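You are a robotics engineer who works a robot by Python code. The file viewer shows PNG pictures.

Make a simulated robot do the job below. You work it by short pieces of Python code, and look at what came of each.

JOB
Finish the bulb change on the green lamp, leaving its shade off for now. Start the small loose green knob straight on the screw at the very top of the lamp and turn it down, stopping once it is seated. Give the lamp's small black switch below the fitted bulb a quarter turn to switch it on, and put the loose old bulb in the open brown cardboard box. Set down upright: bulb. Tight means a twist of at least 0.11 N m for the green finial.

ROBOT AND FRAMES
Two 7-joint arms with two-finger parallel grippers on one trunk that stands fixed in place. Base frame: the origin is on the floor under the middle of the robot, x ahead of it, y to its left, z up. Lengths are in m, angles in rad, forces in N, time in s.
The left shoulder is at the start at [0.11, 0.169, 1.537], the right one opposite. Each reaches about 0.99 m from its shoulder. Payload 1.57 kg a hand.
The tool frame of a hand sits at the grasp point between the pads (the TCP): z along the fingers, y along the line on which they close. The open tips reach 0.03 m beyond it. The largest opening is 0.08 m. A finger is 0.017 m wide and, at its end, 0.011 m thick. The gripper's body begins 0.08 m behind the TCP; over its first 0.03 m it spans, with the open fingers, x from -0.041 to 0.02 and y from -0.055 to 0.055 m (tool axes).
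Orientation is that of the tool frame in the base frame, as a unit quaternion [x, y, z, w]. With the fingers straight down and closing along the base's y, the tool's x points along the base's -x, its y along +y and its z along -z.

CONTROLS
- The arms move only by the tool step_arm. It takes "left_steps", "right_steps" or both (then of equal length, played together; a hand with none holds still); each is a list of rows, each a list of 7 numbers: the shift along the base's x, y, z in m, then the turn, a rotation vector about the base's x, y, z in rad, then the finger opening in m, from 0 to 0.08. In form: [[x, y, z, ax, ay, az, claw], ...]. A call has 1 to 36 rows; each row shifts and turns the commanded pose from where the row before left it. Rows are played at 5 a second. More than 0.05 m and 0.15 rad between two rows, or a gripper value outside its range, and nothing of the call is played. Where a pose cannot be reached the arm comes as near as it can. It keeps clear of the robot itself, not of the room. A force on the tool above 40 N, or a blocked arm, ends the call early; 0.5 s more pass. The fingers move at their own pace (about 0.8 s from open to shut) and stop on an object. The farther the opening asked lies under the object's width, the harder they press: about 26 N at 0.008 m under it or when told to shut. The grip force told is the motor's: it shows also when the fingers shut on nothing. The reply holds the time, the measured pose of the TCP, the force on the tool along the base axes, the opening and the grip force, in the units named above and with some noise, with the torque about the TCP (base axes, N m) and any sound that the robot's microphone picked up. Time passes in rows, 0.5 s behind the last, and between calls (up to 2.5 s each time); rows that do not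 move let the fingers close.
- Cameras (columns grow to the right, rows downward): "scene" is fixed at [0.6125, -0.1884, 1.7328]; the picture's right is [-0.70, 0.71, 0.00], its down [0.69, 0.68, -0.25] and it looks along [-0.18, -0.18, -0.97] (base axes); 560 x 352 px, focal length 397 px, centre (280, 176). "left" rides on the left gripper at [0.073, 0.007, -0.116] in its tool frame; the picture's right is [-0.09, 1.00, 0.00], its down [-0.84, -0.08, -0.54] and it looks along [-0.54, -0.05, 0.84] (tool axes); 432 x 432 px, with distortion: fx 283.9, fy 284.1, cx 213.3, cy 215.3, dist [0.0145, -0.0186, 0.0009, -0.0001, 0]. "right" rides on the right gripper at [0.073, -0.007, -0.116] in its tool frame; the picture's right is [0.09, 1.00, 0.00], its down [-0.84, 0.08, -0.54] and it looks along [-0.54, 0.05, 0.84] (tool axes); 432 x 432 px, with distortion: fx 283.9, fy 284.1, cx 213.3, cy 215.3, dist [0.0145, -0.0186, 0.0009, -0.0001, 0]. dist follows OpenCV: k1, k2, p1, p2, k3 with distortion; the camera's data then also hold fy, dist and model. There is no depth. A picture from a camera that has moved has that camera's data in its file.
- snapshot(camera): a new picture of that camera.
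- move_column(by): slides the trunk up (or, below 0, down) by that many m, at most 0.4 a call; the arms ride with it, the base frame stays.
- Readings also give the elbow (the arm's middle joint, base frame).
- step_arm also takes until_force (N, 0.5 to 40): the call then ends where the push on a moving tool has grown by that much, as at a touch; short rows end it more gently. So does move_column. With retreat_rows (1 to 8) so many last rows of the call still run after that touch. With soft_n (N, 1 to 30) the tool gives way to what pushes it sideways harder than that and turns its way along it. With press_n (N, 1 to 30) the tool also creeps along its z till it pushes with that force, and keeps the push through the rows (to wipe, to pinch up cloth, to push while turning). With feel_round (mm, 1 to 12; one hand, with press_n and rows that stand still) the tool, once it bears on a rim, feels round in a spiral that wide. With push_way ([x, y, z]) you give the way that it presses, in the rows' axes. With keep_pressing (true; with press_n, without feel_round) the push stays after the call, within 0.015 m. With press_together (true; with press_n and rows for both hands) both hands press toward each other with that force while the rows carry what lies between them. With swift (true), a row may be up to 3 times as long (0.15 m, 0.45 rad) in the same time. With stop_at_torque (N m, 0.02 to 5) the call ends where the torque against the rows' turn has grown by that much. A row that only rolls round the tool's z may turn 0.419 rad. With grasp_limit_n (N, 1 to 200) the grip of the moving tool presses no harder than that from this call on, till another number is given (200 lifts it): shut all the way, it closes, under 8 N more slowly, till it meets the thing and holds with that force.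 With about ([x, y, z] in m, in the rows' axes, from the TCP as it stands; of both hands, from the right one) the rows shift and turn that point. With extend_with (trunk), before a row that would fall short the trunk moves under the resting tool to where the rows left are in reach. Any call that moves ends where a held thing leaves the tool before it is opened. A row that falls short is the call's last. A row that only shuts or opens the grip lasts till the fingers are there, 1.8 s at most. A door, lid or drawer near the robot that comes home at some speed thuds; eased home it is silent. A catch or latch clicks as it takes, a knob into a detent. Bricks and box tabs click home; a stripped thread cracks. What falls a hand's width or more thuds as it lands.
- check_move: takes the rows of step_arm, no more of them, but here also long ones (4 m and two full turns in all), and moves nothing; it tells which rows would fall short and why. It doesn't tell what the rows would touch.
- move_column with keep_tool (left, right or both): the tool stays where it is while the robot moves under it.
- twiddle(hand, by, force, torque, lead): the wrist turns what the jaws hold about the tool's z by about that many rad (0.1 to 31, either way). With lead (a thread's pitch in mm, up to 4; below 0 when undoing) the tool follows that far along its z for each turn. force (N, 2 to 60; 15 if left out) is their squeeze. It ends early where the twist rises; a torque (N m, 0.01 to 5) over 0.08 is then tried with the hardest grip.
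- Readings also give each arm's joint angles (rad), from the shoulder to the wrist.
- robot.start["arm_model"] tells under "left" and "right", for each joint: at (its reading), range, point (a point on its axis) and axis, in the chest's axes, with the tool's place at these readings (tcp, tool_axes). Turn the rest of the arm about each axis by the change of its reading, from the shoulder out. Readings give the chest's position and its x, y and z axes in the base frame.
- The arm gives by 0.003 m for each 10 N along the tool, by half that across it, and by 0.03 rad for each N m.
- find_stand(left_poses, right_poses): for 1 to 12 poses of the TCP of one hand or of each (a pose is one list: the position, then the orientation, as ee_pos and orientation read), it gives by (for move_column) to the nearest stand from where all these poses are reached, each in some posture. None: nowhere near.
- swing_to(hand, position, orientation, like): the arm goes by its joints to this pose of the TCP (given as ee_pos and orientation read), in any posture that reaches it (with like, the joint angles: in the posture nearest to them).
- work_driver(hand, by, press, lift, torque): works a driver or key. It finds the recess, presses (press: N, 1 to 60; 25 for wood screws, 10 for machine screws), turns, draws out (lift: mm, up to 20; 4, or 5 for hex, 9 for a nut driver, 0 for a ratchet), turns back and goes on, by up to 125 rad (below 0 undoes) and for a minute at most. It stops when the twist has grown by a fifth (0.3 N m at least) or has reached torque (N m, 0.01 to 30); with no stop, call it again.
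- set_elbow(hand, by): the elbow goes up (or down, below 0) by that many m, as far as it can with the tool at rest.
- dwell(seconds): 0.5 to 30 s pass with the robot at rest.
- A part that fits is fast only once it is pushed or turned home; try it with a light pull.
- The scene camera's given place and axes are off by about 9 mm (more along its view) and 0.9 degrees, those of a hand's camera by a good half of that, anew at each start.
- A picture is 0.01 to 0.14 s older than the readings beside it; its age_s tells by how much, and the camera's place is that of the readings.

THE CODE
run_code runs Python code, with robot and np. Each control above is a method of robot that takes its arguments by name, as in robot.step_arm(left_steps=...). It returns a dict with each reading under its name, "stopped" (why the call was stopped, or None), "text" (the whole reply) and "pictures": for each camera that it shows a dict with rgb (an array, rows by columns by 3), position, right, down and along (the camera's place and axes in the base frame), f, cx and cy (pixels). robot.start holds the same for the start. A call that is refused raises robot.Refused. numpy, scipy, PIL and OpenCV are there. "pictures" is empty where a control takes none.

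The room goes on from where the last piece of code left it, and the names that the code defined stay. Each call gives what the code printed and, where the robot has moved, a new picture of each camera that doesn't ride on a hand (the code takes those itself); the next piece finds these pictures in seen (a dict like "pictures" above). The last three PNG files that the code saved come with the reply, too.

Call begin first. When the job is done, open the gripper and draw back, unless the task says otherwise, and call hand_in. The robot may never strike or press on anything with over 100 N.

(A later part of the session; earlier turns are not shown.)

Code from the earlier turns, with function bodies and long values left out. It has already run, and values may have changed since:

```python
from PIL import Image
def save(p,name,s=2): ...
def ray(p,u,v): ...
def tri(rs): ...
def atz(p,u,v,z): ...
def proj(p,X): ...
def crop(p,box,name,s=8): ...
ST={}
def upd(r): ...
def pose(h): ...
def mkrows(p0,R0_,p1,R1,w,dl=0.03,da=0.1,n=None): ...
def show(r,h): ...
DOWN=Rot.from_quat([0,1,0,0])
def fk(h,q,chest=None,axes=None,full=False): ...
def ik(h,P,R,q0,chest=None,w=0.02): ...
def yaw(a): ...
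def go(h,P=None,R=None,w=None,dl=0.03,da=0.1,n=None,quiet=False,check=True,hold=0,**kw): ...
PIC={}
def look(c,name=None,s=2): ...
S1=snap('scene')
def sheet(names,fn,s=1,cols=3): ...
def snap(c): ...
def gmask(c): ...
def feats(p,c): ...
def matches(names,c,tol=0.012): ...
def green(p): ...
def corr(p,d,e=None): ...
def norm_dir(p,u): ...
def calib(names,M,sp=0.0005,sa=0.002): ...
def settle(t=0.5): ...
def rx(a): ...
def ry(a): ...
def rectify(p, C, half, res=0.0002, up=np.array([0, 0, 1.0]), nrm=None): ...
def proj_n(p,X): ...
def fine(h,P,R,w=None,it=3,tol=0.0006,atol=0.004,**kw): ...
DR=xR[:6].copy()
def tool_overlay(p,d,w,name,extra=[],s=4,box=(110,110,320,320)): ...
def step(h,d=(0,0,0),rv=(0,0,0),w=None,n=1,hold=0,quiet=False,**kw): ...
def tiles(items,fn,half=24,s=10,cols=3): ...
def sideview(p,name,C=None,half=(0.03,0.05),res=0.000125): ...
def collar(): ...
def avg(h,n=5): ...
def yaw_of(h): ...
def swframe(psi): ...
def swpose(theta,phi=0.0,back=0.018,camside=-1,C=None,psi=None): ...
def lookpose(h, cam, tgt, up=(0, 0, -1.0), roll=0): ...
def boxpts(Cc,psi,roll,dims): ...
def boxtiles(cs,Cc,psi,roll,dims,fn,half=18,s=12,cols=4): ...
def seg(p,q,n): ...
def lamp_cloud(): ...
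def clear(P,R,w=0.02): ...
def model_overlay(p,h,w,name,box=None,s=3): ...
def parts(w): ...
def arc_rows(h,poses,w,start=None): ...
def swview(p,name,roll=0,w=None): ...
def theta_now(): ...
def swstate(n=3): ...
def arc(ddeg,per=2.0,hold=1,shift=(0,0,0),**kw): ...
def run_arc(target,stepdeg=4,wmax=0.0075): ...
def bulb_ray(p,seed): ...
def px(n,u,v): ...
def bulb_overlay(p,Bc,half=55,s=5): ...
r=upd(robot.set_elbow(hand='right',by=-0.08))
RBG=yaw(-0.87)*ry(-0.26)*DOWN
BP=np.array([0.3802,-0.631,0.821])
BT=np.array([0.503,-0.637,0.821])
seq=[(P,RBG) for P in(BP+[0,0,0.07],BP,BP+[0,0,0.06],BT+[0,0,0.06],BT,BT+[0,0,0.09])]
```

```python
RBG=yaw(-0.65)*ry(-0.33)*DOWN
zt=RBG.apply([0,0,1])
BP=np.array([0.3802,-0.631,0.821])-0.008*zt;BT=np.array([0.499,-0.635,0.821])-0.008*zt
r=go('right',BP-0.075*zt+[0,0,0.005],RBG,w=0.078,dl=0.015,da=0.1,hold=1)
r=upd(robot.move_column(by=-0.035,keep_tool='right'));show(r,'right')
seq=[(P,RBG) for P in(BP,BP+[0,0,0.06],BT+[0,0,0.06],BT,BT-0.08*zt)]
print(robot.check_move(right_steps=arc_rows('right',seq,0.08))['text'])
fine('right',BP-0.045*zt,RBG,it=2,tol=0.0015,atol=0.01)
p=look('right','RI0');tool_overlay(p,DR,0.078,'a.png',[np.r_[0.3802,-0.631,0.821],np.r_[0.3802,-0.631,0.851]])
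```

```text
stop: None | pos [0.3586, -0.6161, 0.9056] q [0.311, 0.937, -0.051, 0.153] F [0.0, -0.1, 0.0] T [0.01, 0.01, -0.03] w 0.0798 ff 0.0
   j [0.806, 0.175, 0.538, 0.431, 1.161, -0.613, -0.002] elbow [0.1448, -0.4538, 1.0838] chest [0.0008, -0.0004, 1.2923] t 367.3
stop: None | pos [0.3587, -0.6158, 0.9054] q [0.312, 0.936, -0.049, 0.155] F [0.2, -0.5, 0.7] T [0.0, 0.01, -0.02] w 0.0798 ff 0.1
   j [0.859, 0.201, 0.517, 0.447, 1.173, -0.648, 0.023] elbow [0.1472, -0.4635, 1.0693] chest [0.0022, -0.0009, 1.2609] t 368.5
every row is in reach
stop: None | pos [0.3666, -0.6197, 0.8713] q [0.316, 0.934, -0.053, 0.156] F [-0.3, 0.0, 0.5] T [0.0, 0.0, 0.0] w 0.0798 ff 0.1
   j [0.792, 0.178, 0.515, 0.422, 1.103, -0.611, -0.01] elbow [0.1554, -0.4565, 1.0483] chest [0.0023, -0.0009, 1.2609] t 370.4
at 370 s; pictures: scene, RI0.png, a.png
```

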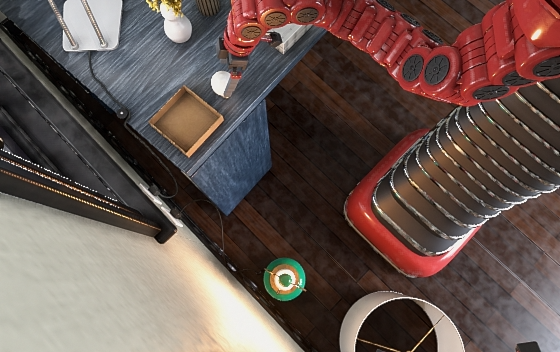

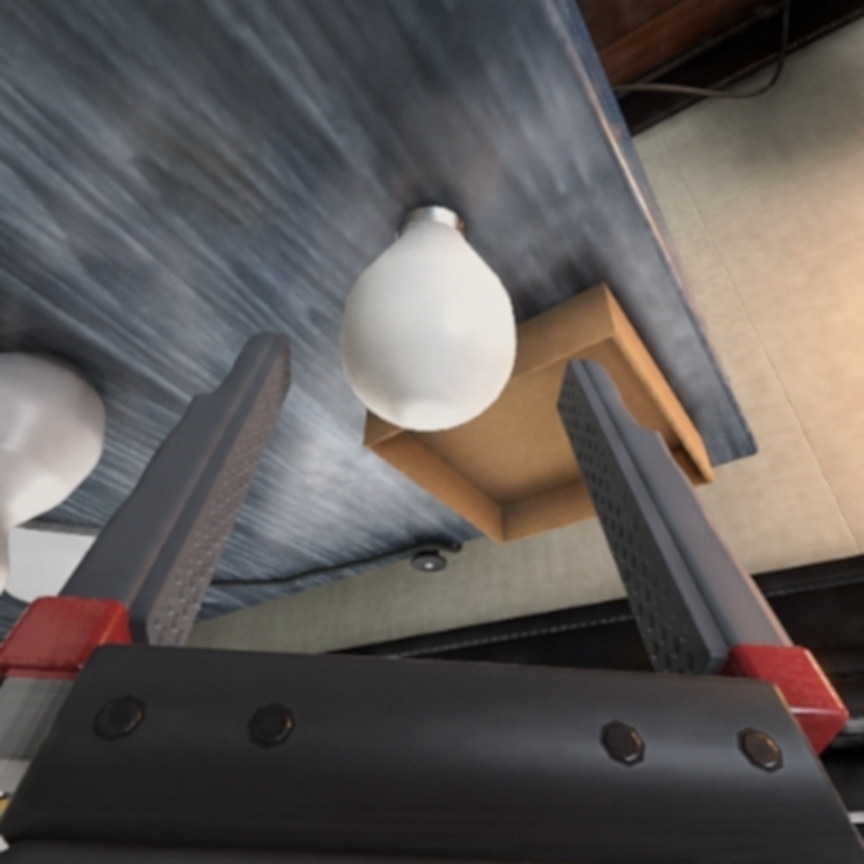

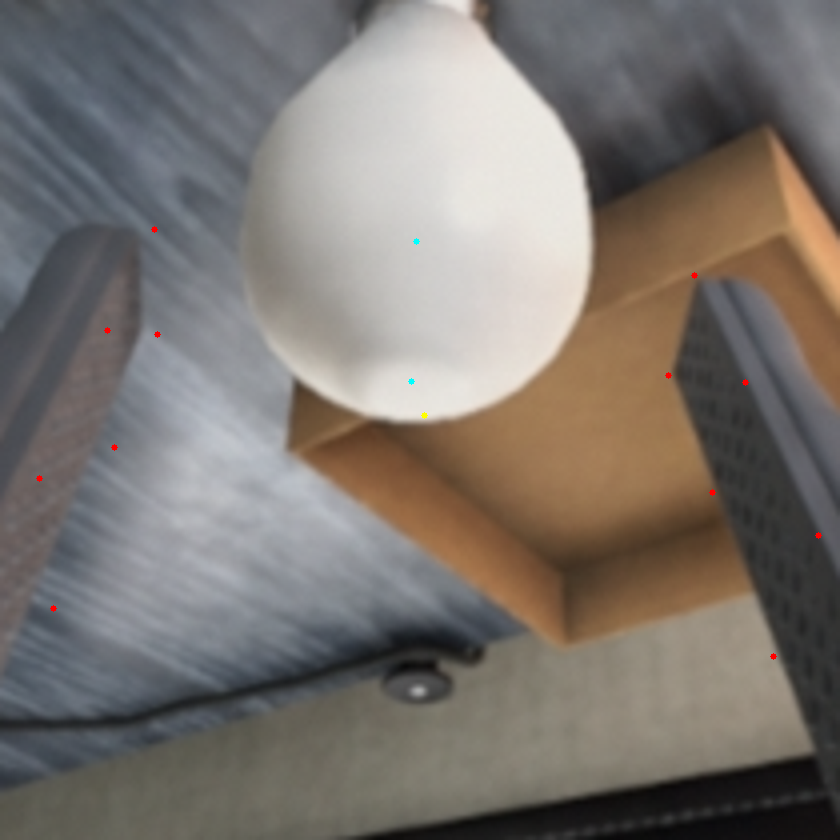

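```python
r=go('right',BP,RBG,dl=0.006,hold=2,until_force=3)
r=step('right',w=0.069,hold=2)
settle();print(pose('right')[0]-BP)
p=look('right','RI1');tool_overlay(p,DR,0.069,'a.png',[np.r_[0.3802,-0.631,0.821],np.r_[0.3802,-0.631,0.851]])
```

```text
stop: None | pos [0.3777, -0.6301, 0.8293] q [0.316, 0.934, -0.053, 0.156] F [-0.3, 0.1, -0.2] T [-0.02, -0.03, 0.01] w 0.0798 ff 0.1
   j [0.693, 0.166, 0.501, 0.375, 1.007, -0.567, -0.093] elbow [0.1717, -0.4481, 1.0257] chest [0.0024, -0.0009, 1.2609] t 372.7
stop: None | pos [0.3769, -0.6296, 0.8273] q [0.312, 0.936, -0.052, 0.156] F [0.1, -0.1, -0.7] T [-0.03, 0.03, -0.01] w 0.069 ff 0.0
   j [0.693, 0.168, 0.499, 0.375, 1.007, -0.567, -0.105] elbow [0.1703, -0.4505, 1.0228] chest [0.0024, -0.0009, 1.2609] t 373.7
[-0.0013 -0.0002 -0.0012]
at 374 s; pictures: scene, RI1.png, a.png
```

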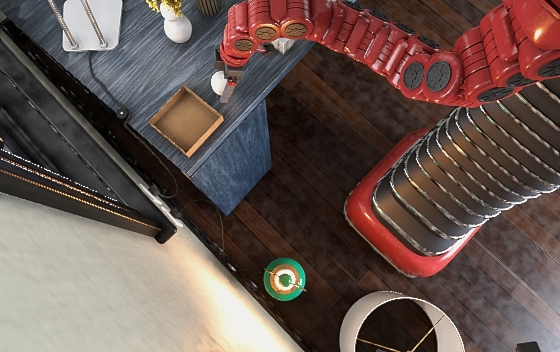

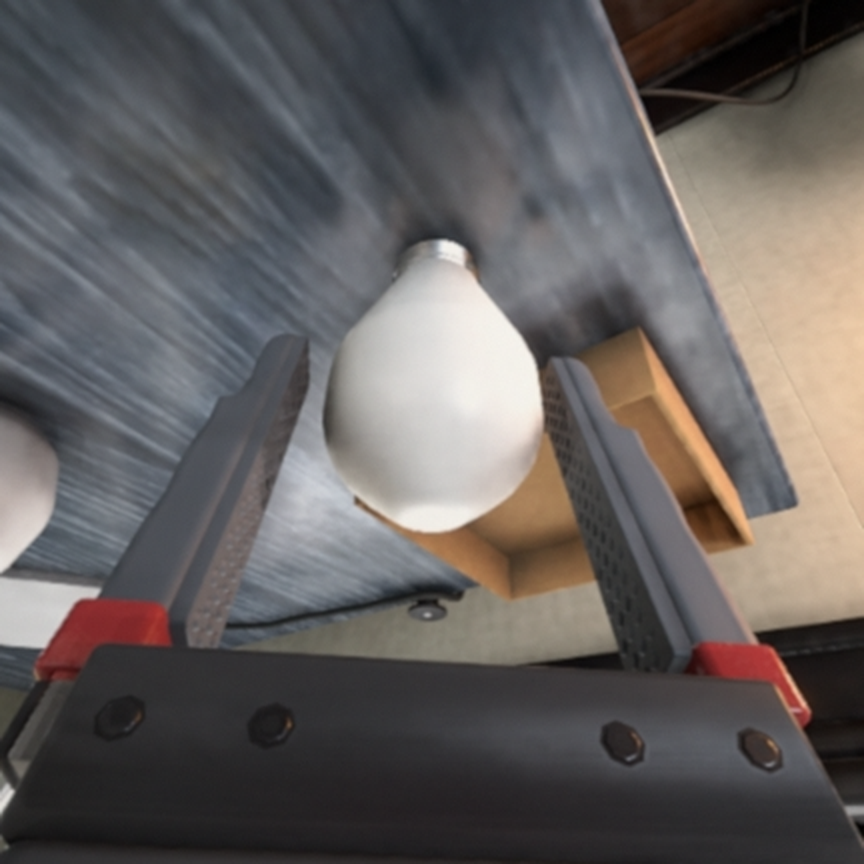

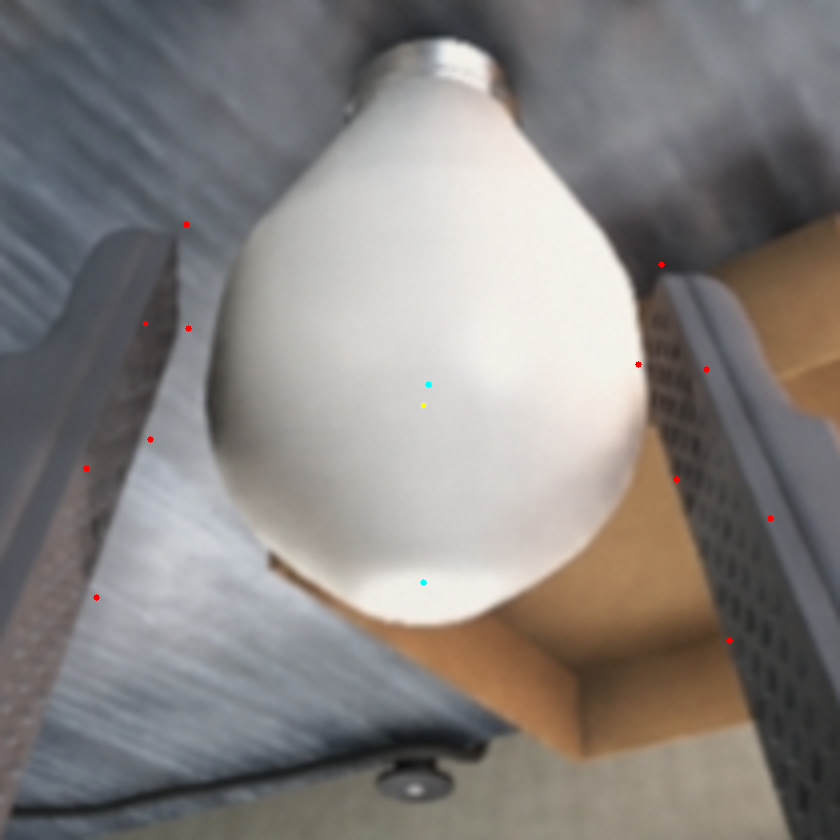

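```python
r=step('right',d=RBG.apply([0,0.0008,0]),hold=2)
r=step('right',w=0.0,hold=4,grasp_limit_n=7)
r=step('right',w=0.0,hold=2,grasp_limit_n=9);print(r.get('heard'))
settle();GB=pose('right');show(ST,'right')
PIC['RI2']=look('right')
if 0.052<ST['right_grip_width']<0.062:
    r=step('right',(0,0,0.06),n=8,hold=1);print(r.get('heard'))
    settle();PIC['RI3']=look('right')
    sheet(['RI2','RI3'],'a.png',2,cols=2)
```

```text
stop: None | pos [0.3768, -0.6296, 0.8273] q [0.312, 0.936, -0.052, 0.156] F [-0.3, 0.4, -0.2] T [0.01, 0.0, 0.04] w 0.069 ff 0.0
   j [0.693, 0.168, 0.499, 0.375, 1.007, -0.567, -0.105] elbow [0.1703, -0.4505, 1.0228] chest [0.0024, -0.0009, 1.2609] t 374.9
stop: None | pos [0.377, -0.6294, 0.8276] q [0.314, 0.935, -0.053, 0.155] F [-0.7, -0.1, -0.8] T [0.04, -0.01, -0.01] w 0.0565 ff 6.3
   j [0.693, 0.166, 0.499, 0.375, 1.005, -0.567, -0.098] elbow [0.1699, -0.4492, 1.0264] chest [0.0024, -0.001, 1.2609] t 377.1
stop: None | pos [0.3772, -0.6294, 0.8273] q [0.314, 0.935, -0.053, 0.155] F [-1.0, 0.0, -0.4] T [0.0, 0.02, 0.0] w 0.0565 ff 7.7
   j [0.691, 0.168, 0.499, 0.375, 1.004, -0.567, -0.099] elbow [0.1699, -0.4492, 1.0264] chest [0.0024, -0.0009, 1.2609] t 377.8
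None
stop: None | pos [0.3772, -0.6294, 0.8273] q [0.314, 0.935, -0.053, 0.155] F [0.0, -0.5, 0.0] T [-0.01, -0.01, -0.03] w 0.0565 ff 8.1
   j [0.691, 0.168, 0.499, 0.375, 1.004, -0.567, -0.099] elbow [0.1699, -0.4492, 1.0264] chest [0.0024, -0.0009, 1.2609] t 378.3
stop: None | pos [0.3768, -0.6294, 0.888] q [0.315, 0.935, -0.052, 0.155] F [-0.5, 0.8, -0.8] T [0.0, -0.03, 0.01] w 0.0565 ff 7.4
   j [0.757, 0.204, 0.506, 0.407, 1.065, -0.627, -0.04] elbow [0.1681, -0.4643, 1.0585] chest [0.0024, -0.001, 1.2609] t 380.4
None
at 381 s; pictures: scene, a.png
```

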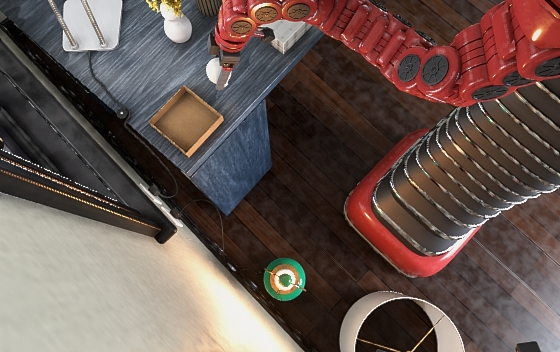

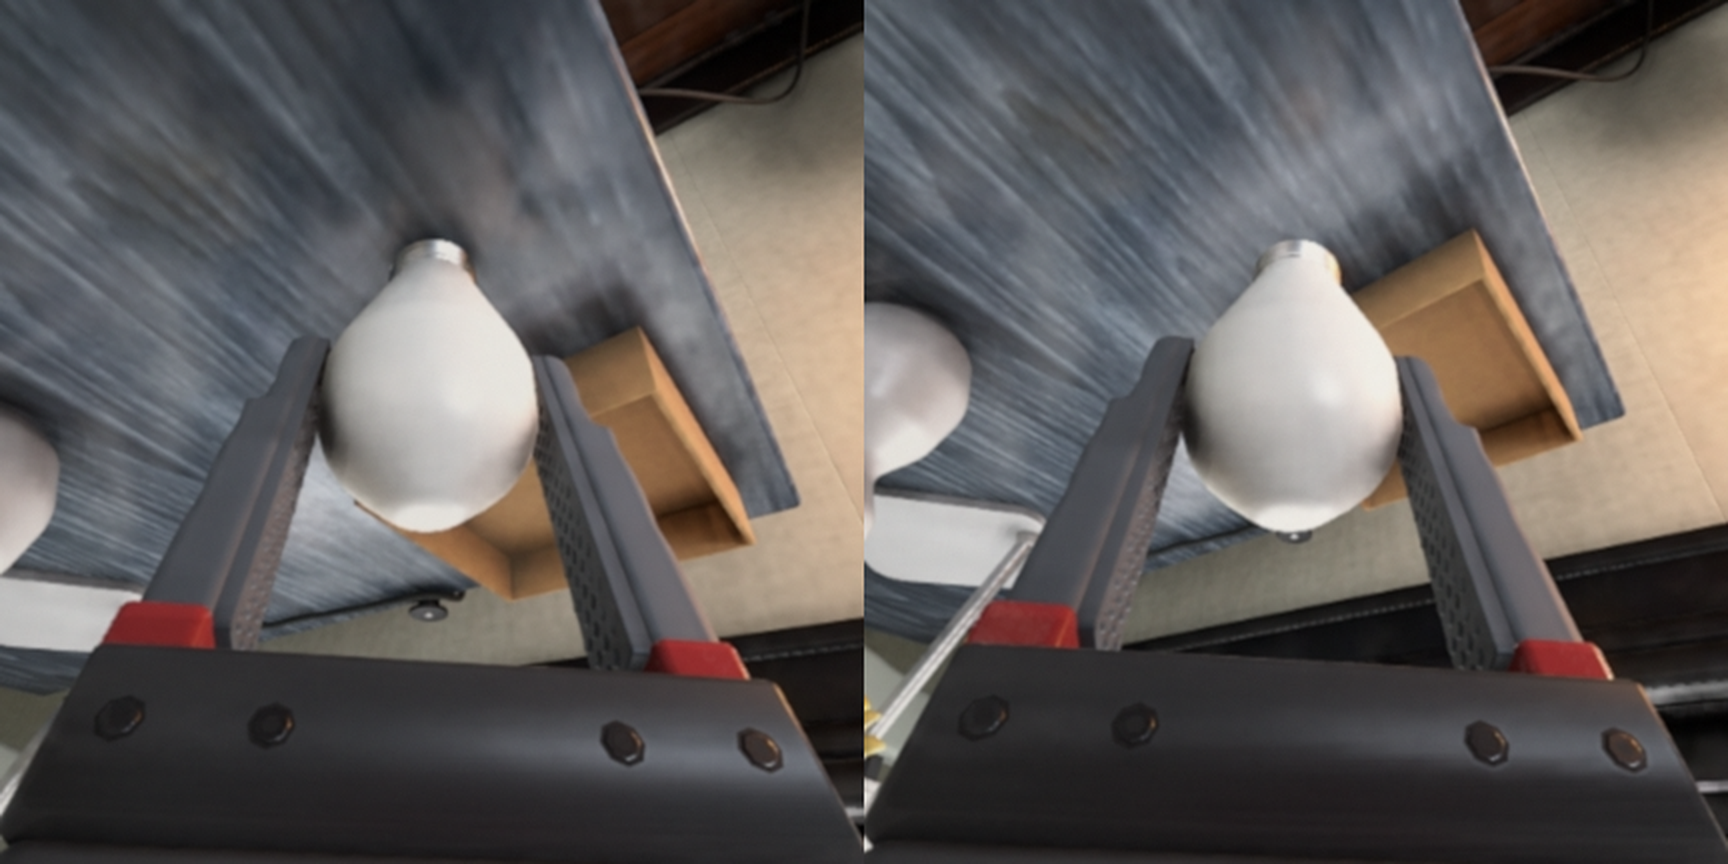

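```python
TG=GB[0]+[0.120,-0.005,0]
r=go('right',TG+[0,0,0.06],GB[1],dl=0.012,hold=1)
settle();PIC['RI4']=look('right')
if r and not r['stopped']:
    r=go('right',TG+[0,0,0.014],GB[1],dl=0.006,hold=2,until_force=3)
    settle();print(pose('right')[0]-TG,(pose('right')[1]*GB[1].inv()).as_rotvec())
PIC['RI5']=look('right')
sheet(['RI4','RI5'],'a.png',2,cols=2)
```

```text
stop: None | pos [0.4973, -0.6359, 0.8867] q [0.313, 0.935, -0.052, 0.156] F [0.6, 1.1, 0.1] T [0.0, -0.03, -0.01] w 0.0565 ff 7.6
   j [0.415, 0.29, 0.442, 0.279, 0.674, -0.592, -0.152] elbow [0.3003, -0.4499, 1.0747] chest [0.004, -0.0008, 1.2613] t 383.6
stop: None | pos [0.4977, -0.6336, 0.8413] q [0.313, 0.935, -0.052, 0.155] F [-0.5, -0.1, 0.0] T [-0.02, 0.0, 0.0] w 0.0565 ff 7.6
   j [0.408, 0.271, 0.421, 0.258, 0.653, -0.548, -0.173] elbow [0.2984, -0.4403, 1.0512] chest [0.0041, -0.0008, 1.2613] t 386.5
[0.0004 0.0007 0.0143] [ 0.0009 -0.0024  0.0023]
at 387 s; pictures: scene, a.png
```

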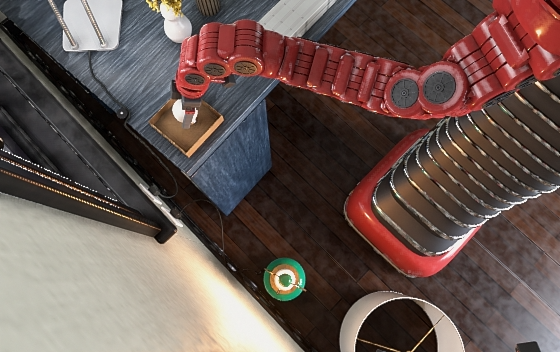

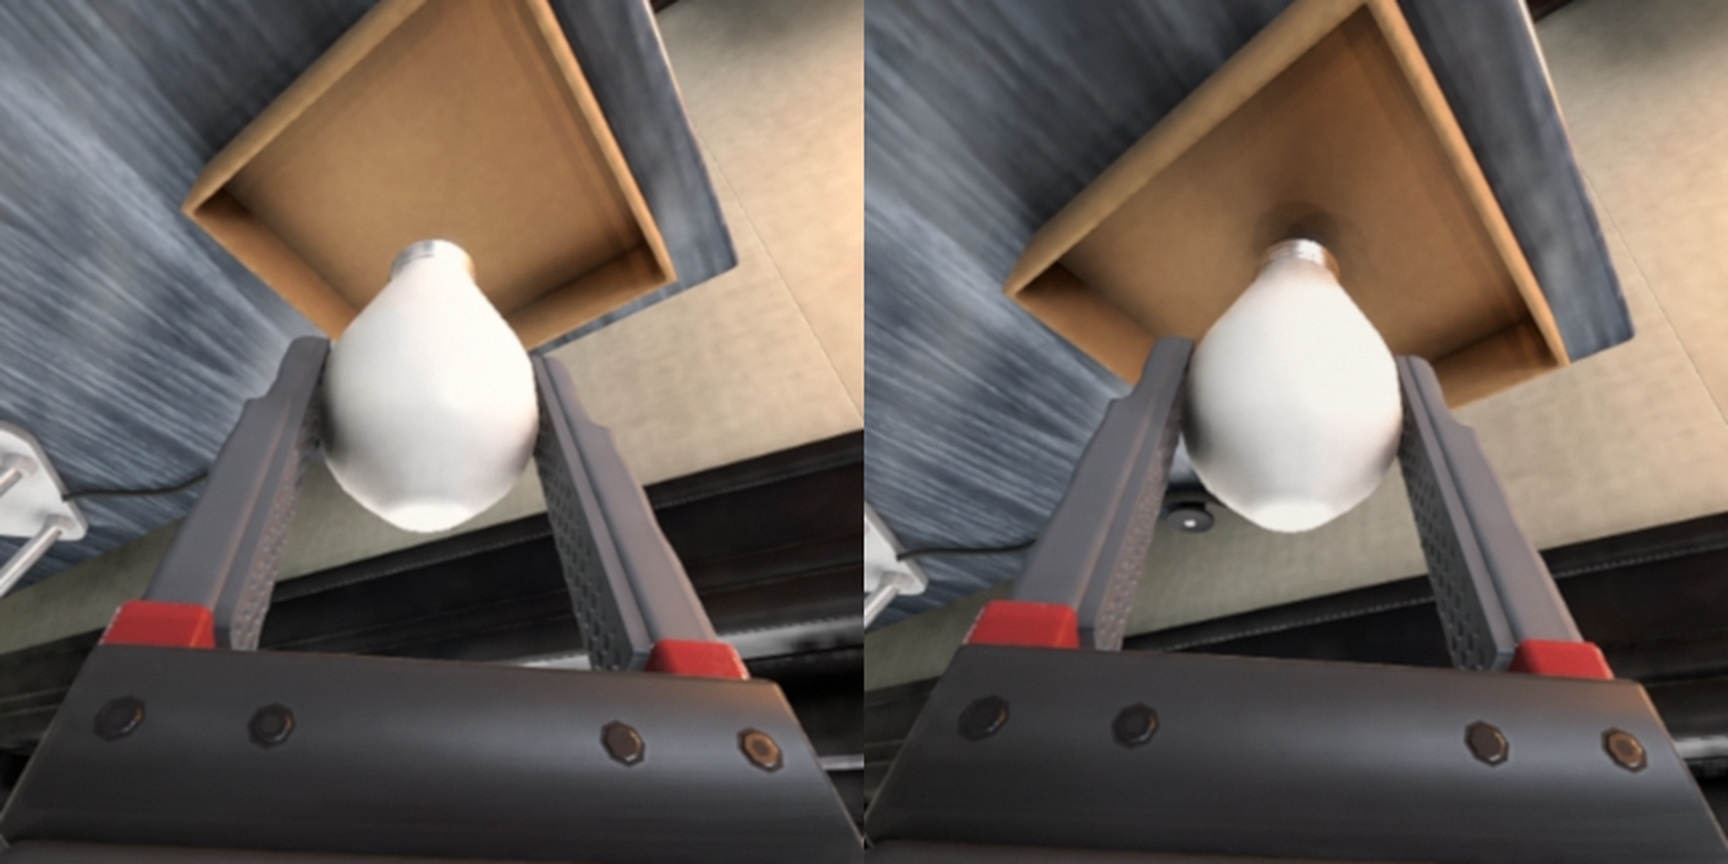

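```python
r=step('right',(0,0,-0.016),n=24,until_force=2.0);print(r.get('heard'))
F,T=avg('right',3);print(F,T,pose('right')[0]-TG)
PIC['RI6']=look('right')
sheet(['RI5','RI6'],'a.png',2,cols=2)
```

```text
stop: stopped in row 18 (right hand): the force on the tool changed by as much as was asked; the commanded pose now lies on the row's line, as far along as the tool got | pos [0.4985, -0.6331, 0.8314] q [0.313, 0.935, -0.052, 0.155] F [0.2, -1.3, -0.4] T [-0.01, 0.01, 0.0] w 0.0565 ff 8.2
   j [0.403, 0.269, 0.415, 0.251, 0.642, -0.538, -0.18] elbow [0.2992, -0.4395, 1.043] chest [0.0041, -0.0008, 1.2613] t 391.1
None
[ 0.     -0.0333  0.9   ] [-0.01   -0.0167 -0.0233] [0.0001 0.0021 0.0046]
at 393 s; pictures: scene, a.png
```

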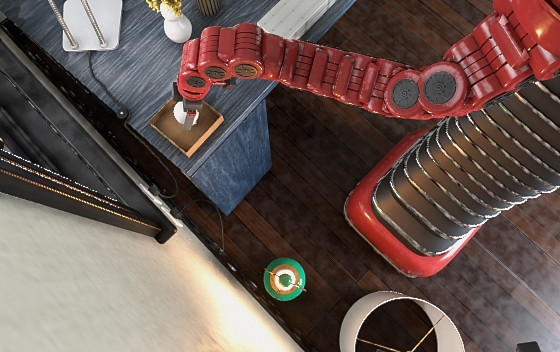

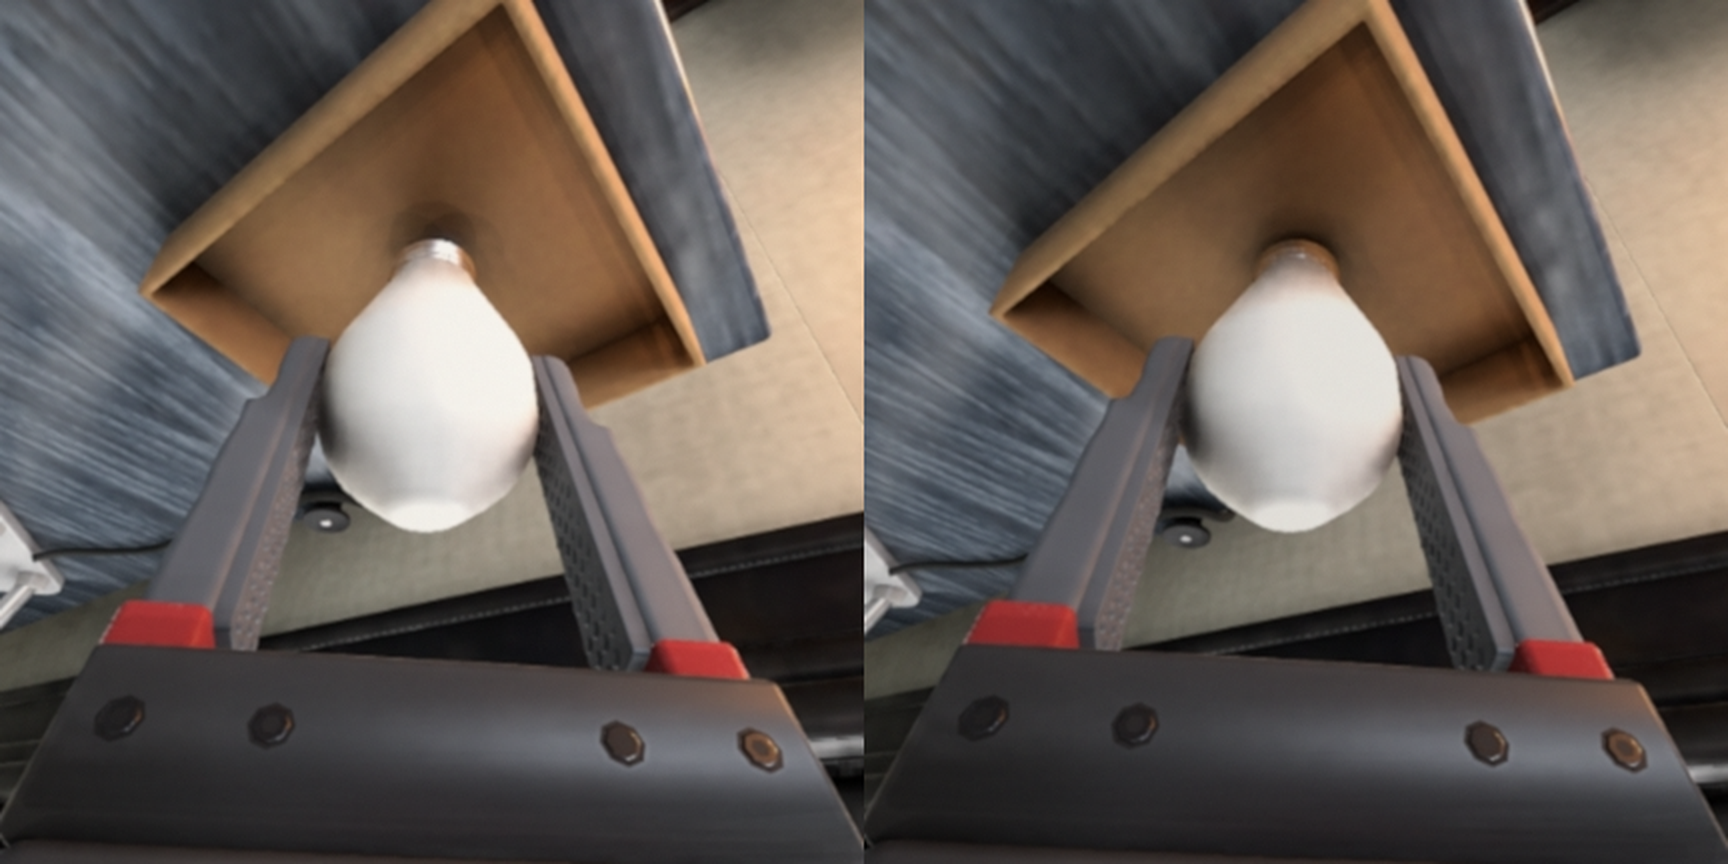

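```python
r=step('right',w=0.062,hold=3);print(r.get('heard'))
r=step('right',w=0.076,hold=3);print(r.get('heard'))
settle(1.0);PIC['RI7']=look('right')
sheet(['RI6','RI7'],'a.png',2,cols=2)
```

```text
stop: None | pos [0.4977, -0.6322, 0.8317] q [0.318, 0.934, -0.052, 0.155] F [0.2, 0.7, 0.6] T [-0.01, -0.01, -0.01] w 0.0622 ff 0.1
   j [0.401, 0.269, 0.417, 0.253, 0.642, -0.539, -0.169] elbow [0.297, -0.4429, 1.0406] chest [0.004, -0.0007, 1.2613] t 393.8
None
stop: None | pos [0.4979, -0.6321, 0.832] q [0.318, 0.934, -0.052, 0.154] F [0.5, -0.4, 0.3] T [0.04, 0.01, -0.01] w 0.0768 ff 0.0
   j [0.401, 0.269, 0.417, 0.251, 0.641, -0.539, -0.169] elbow [0.2998, -0.4412, 1.0425] chest [0.004, -0.0007, 1.2613] t 395.2
None
at 396 s; pictures: scene, a.png
```

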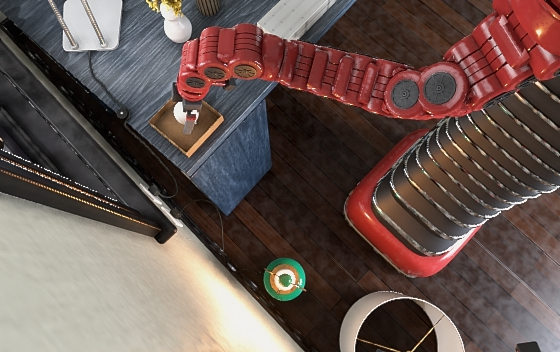

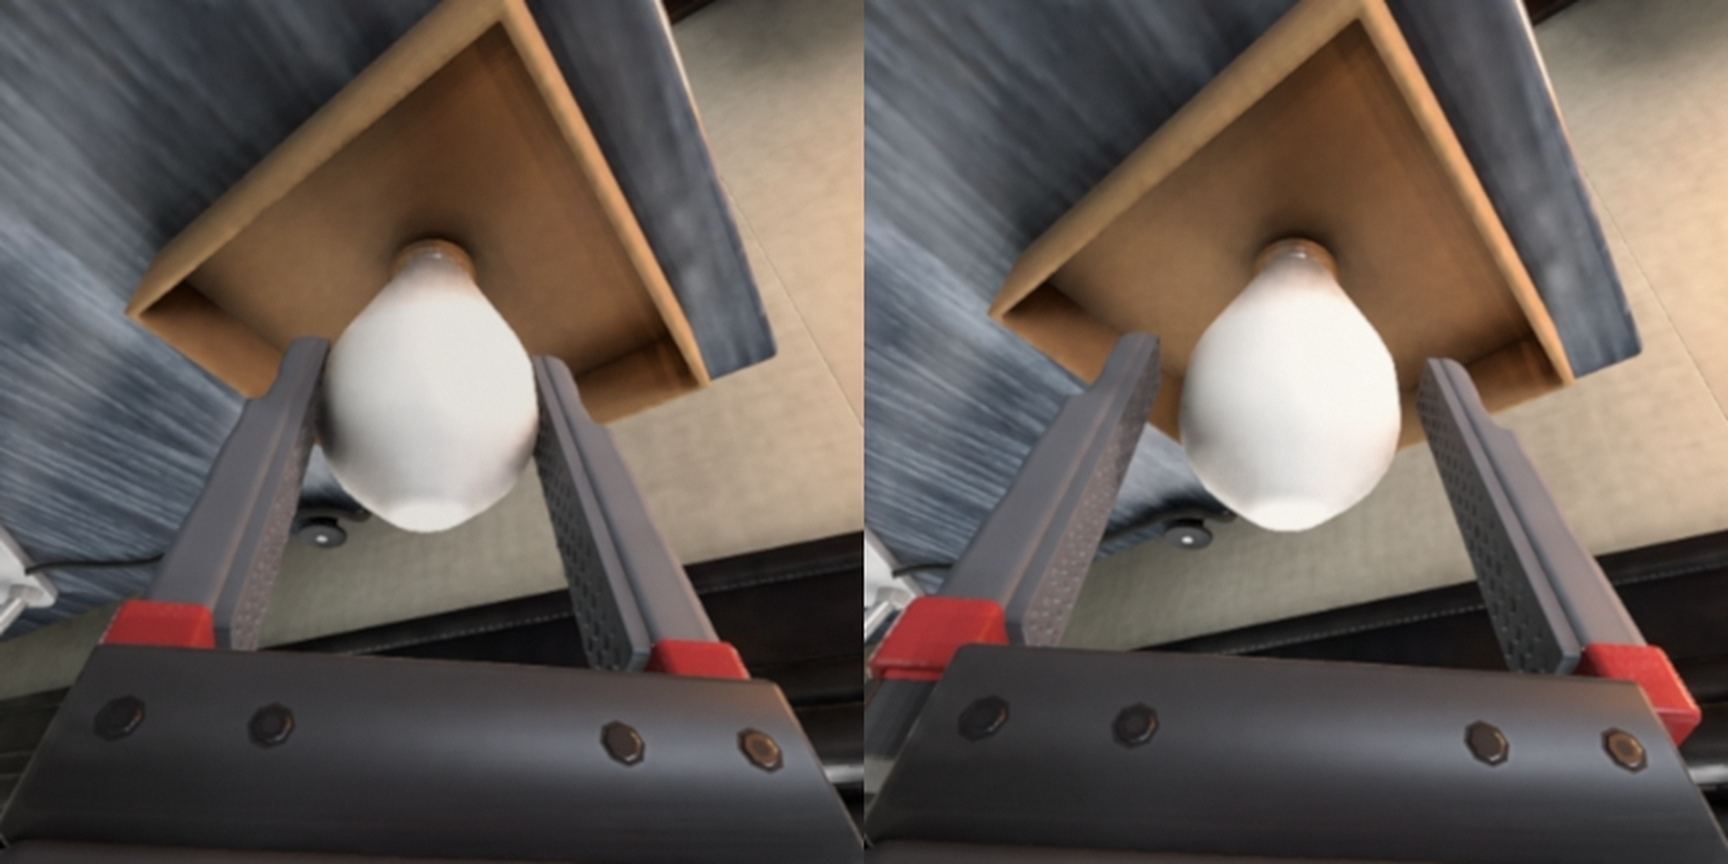

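```python
P0,R=pose('right')
r=go('right',P0+R.apply([0,0,-0.085]),R,w=0.08,dl=0.01);print(r and r.get('heard'))
r=go('right',[0.42,-0.52,0.915],yaw(-0.65)*ry(-0.5)*DOWN,dl=0.02,hold=1);print(r and r.get('heard'))
r=step('left',w=0.08,hold=2,grasp_limit_n=200)
r=settle(3);print(r.get('heard'))
look('right','RZ');look('left','LZ')
S2=snap('scene')
Image.fromarray(np.vstack([S1['rgb'],S2['rgb']])).resize((1120,1408),Image.LANCZOS).save('a.png')
```

```text
stop: None | pos [0.4744, -0.6176, 0.9105] q [0.318, 0.934, -0.055, 0.154] F [0.6, 0.1, -0.1] T [-0.02, -0.03, -0.02] w 0.0798 ff 0.0
   j [0.496, 0.257, 0.466, 0.346, 0.815, -0.63, -0.023] elbow [0.2658, -0.4517, 1.0815] chest [0.0026, -0.0017, 1.2707] t 398.6
None
stop: None | pos [0.4224, -0.5179, 0.9187] q [0.308, 0.918, -0.08, 0.236] F [-0.4, -0.2, 0.4] T [0.02, 0.05, -0.03] w 0.0798 ff 0.0
   j [0.918, 0.148, 0.506, 0.592, 1.229, -0.613, 0.494] elbow [0.1434, -0.4231, 1.0593] chest [0.0025, -0.0011, 1.2608] t 400.4
None
stop: None | pos [0.5822, 0.0016, 1.1674] q [-0.145, 0.832, -0.523, 0.112] F [-0.5, -0.4, 0.6] T [0.02, -0.01, 0.01] w 0.0795 ff 0.1
   j [-0.152, 0.279, 0.616, 0.463, 2.107, -0.478, 1.155] elbow [0.3829, 0.3112, 1.1452] chest [0.0024, -0.001, 1.2608] t 401.6
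None
at 405 s; pictures: scene, RZ.png, LZ.png, a.png
```

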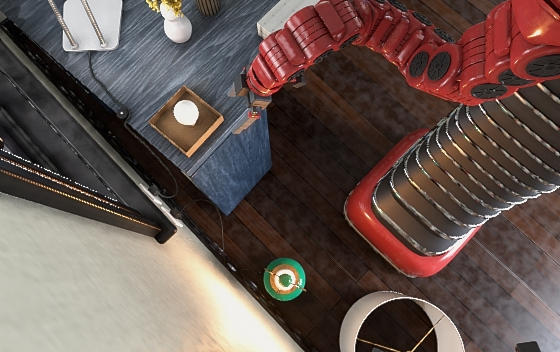

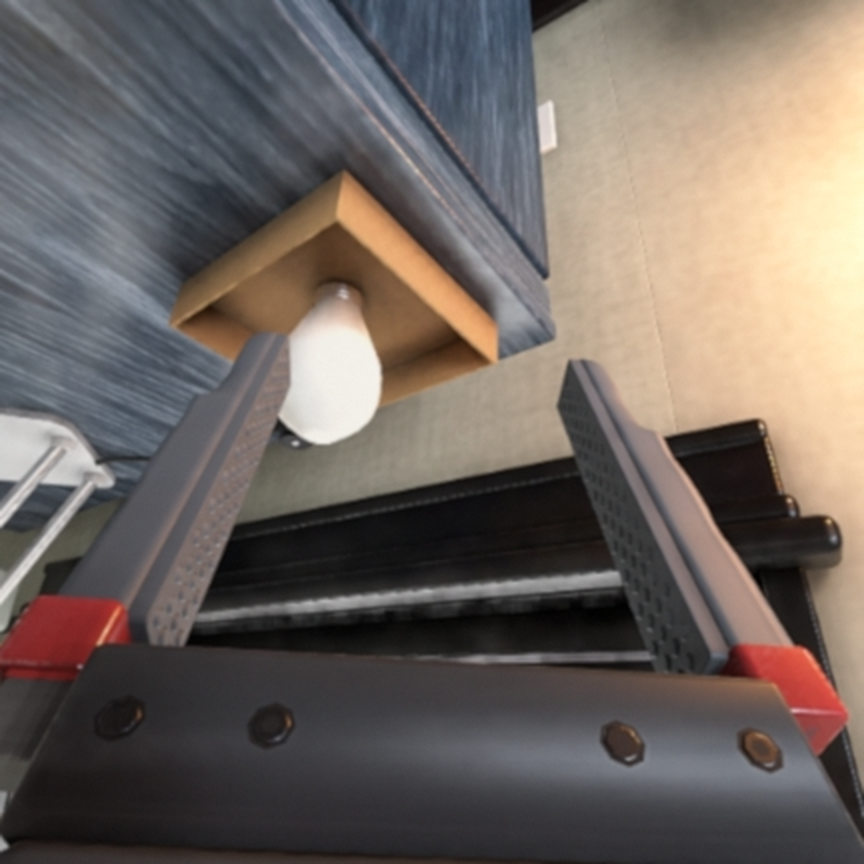

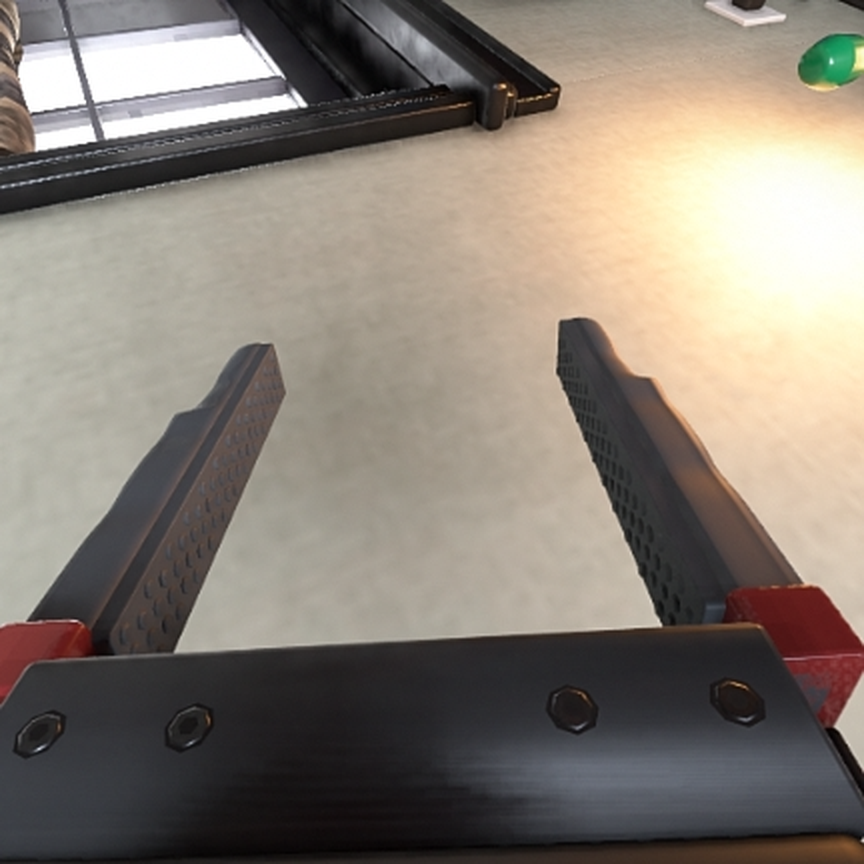

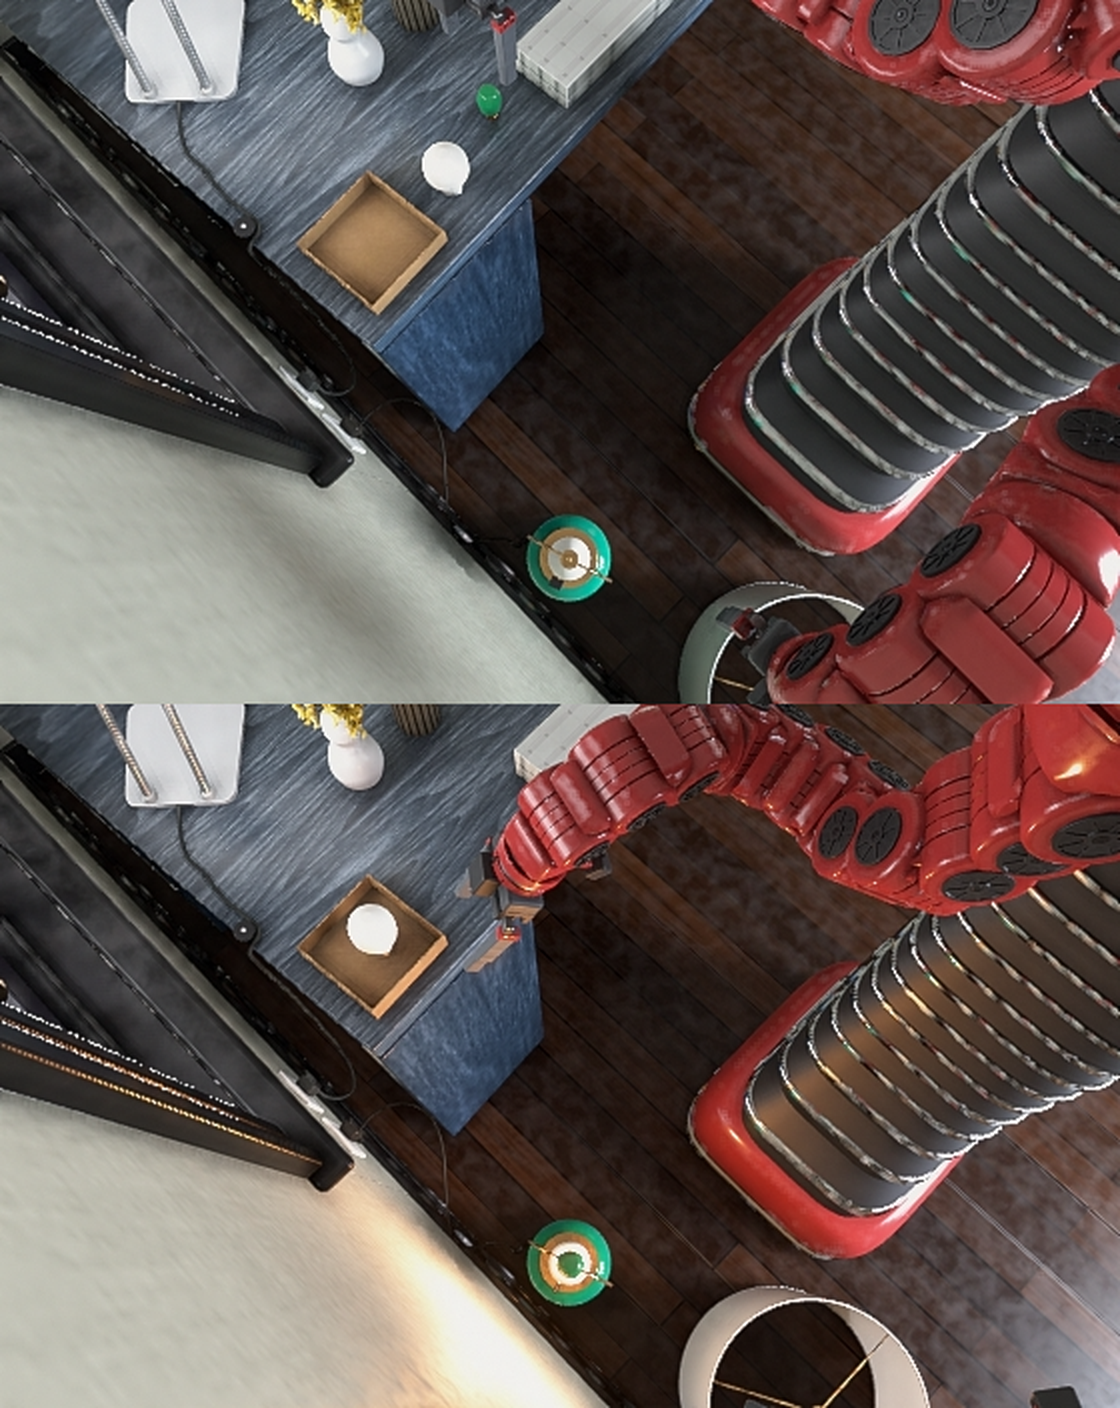

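```python
r=go('right',[0.46,-0.42,0.88],yaw(0.2)*ry(-0.5)*DOWN,dl=0.02,hold=1)
r=go('right',[0.45,-0.36,0.85],yaw(0.8)*ry(-0.5)*DOWN,dl=0.02,hold=1)
settle();p=corr(look('right','RZ2'),DR)
sideview(p,'a.png');
```

```text
stop: None | pos [0.458, -0.419, 0.8786] q [-0.096, 0.964, 0.027, 0.246] F [0.0, 0.6, -0.6] T [-0.01, 0.03, -0.01] w 0.0798 ff 0.1
   j [0.805, 0.119, 0.504, 0.543, 1.494, -0.569, -0.316] elbow [0.1605, -0.4185, 1.0296] chest [0.0032, -0.0011, 1.2603] t 407.0
stop: None | pos [0.4513, -0.3593, 0.851] q [-0.377, 0.892, 0.1, 0.228] F [0.5, 0.0, 0.0] T [0.0, 0.01, 0.01] w 0.0798 ff 0.1
   j [0.661, 0.115, 0.503, 0.489, 1.628, -0.607, -0.906] elbow [0.1818, -0.4155, 1.0155] chest [0.0024, 0.0004, 1.2595] t 408.8
at 409 s; pictures: scene, RZ2.png, a.png
```

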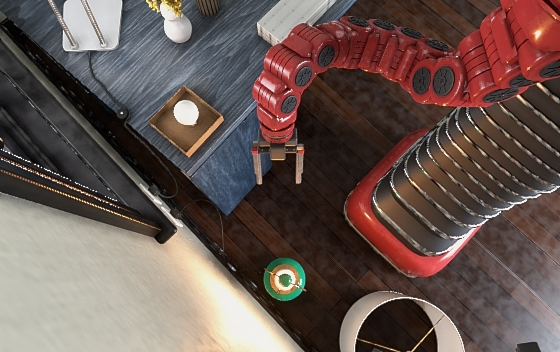

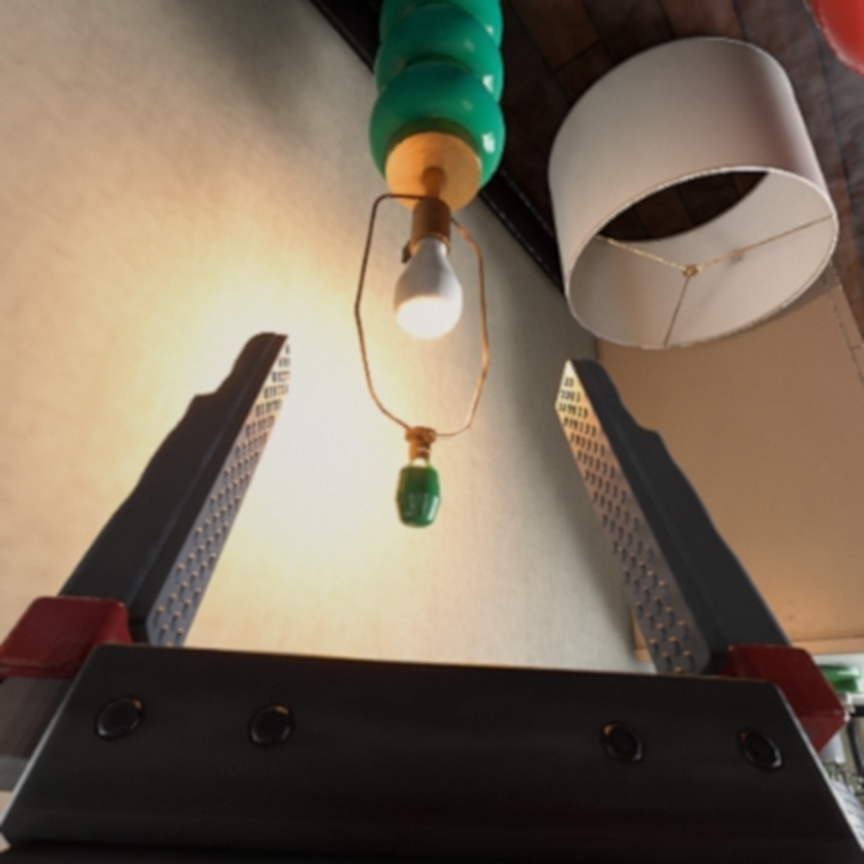

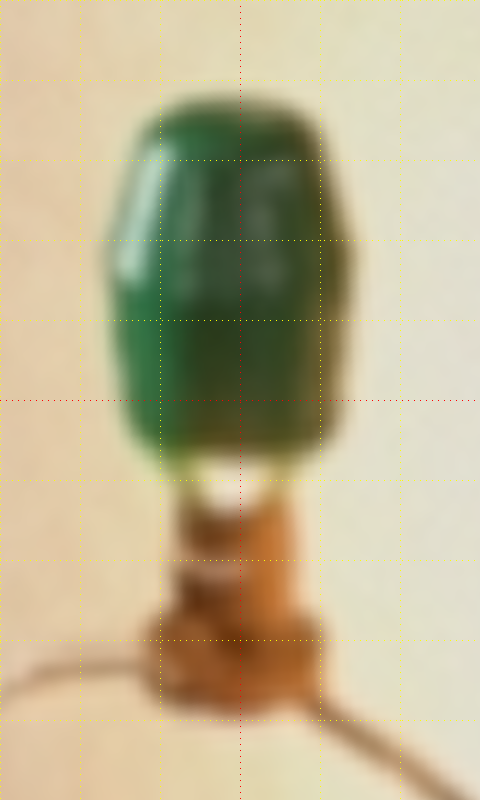

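Request:
hand_in()

```text
Handed in.
```

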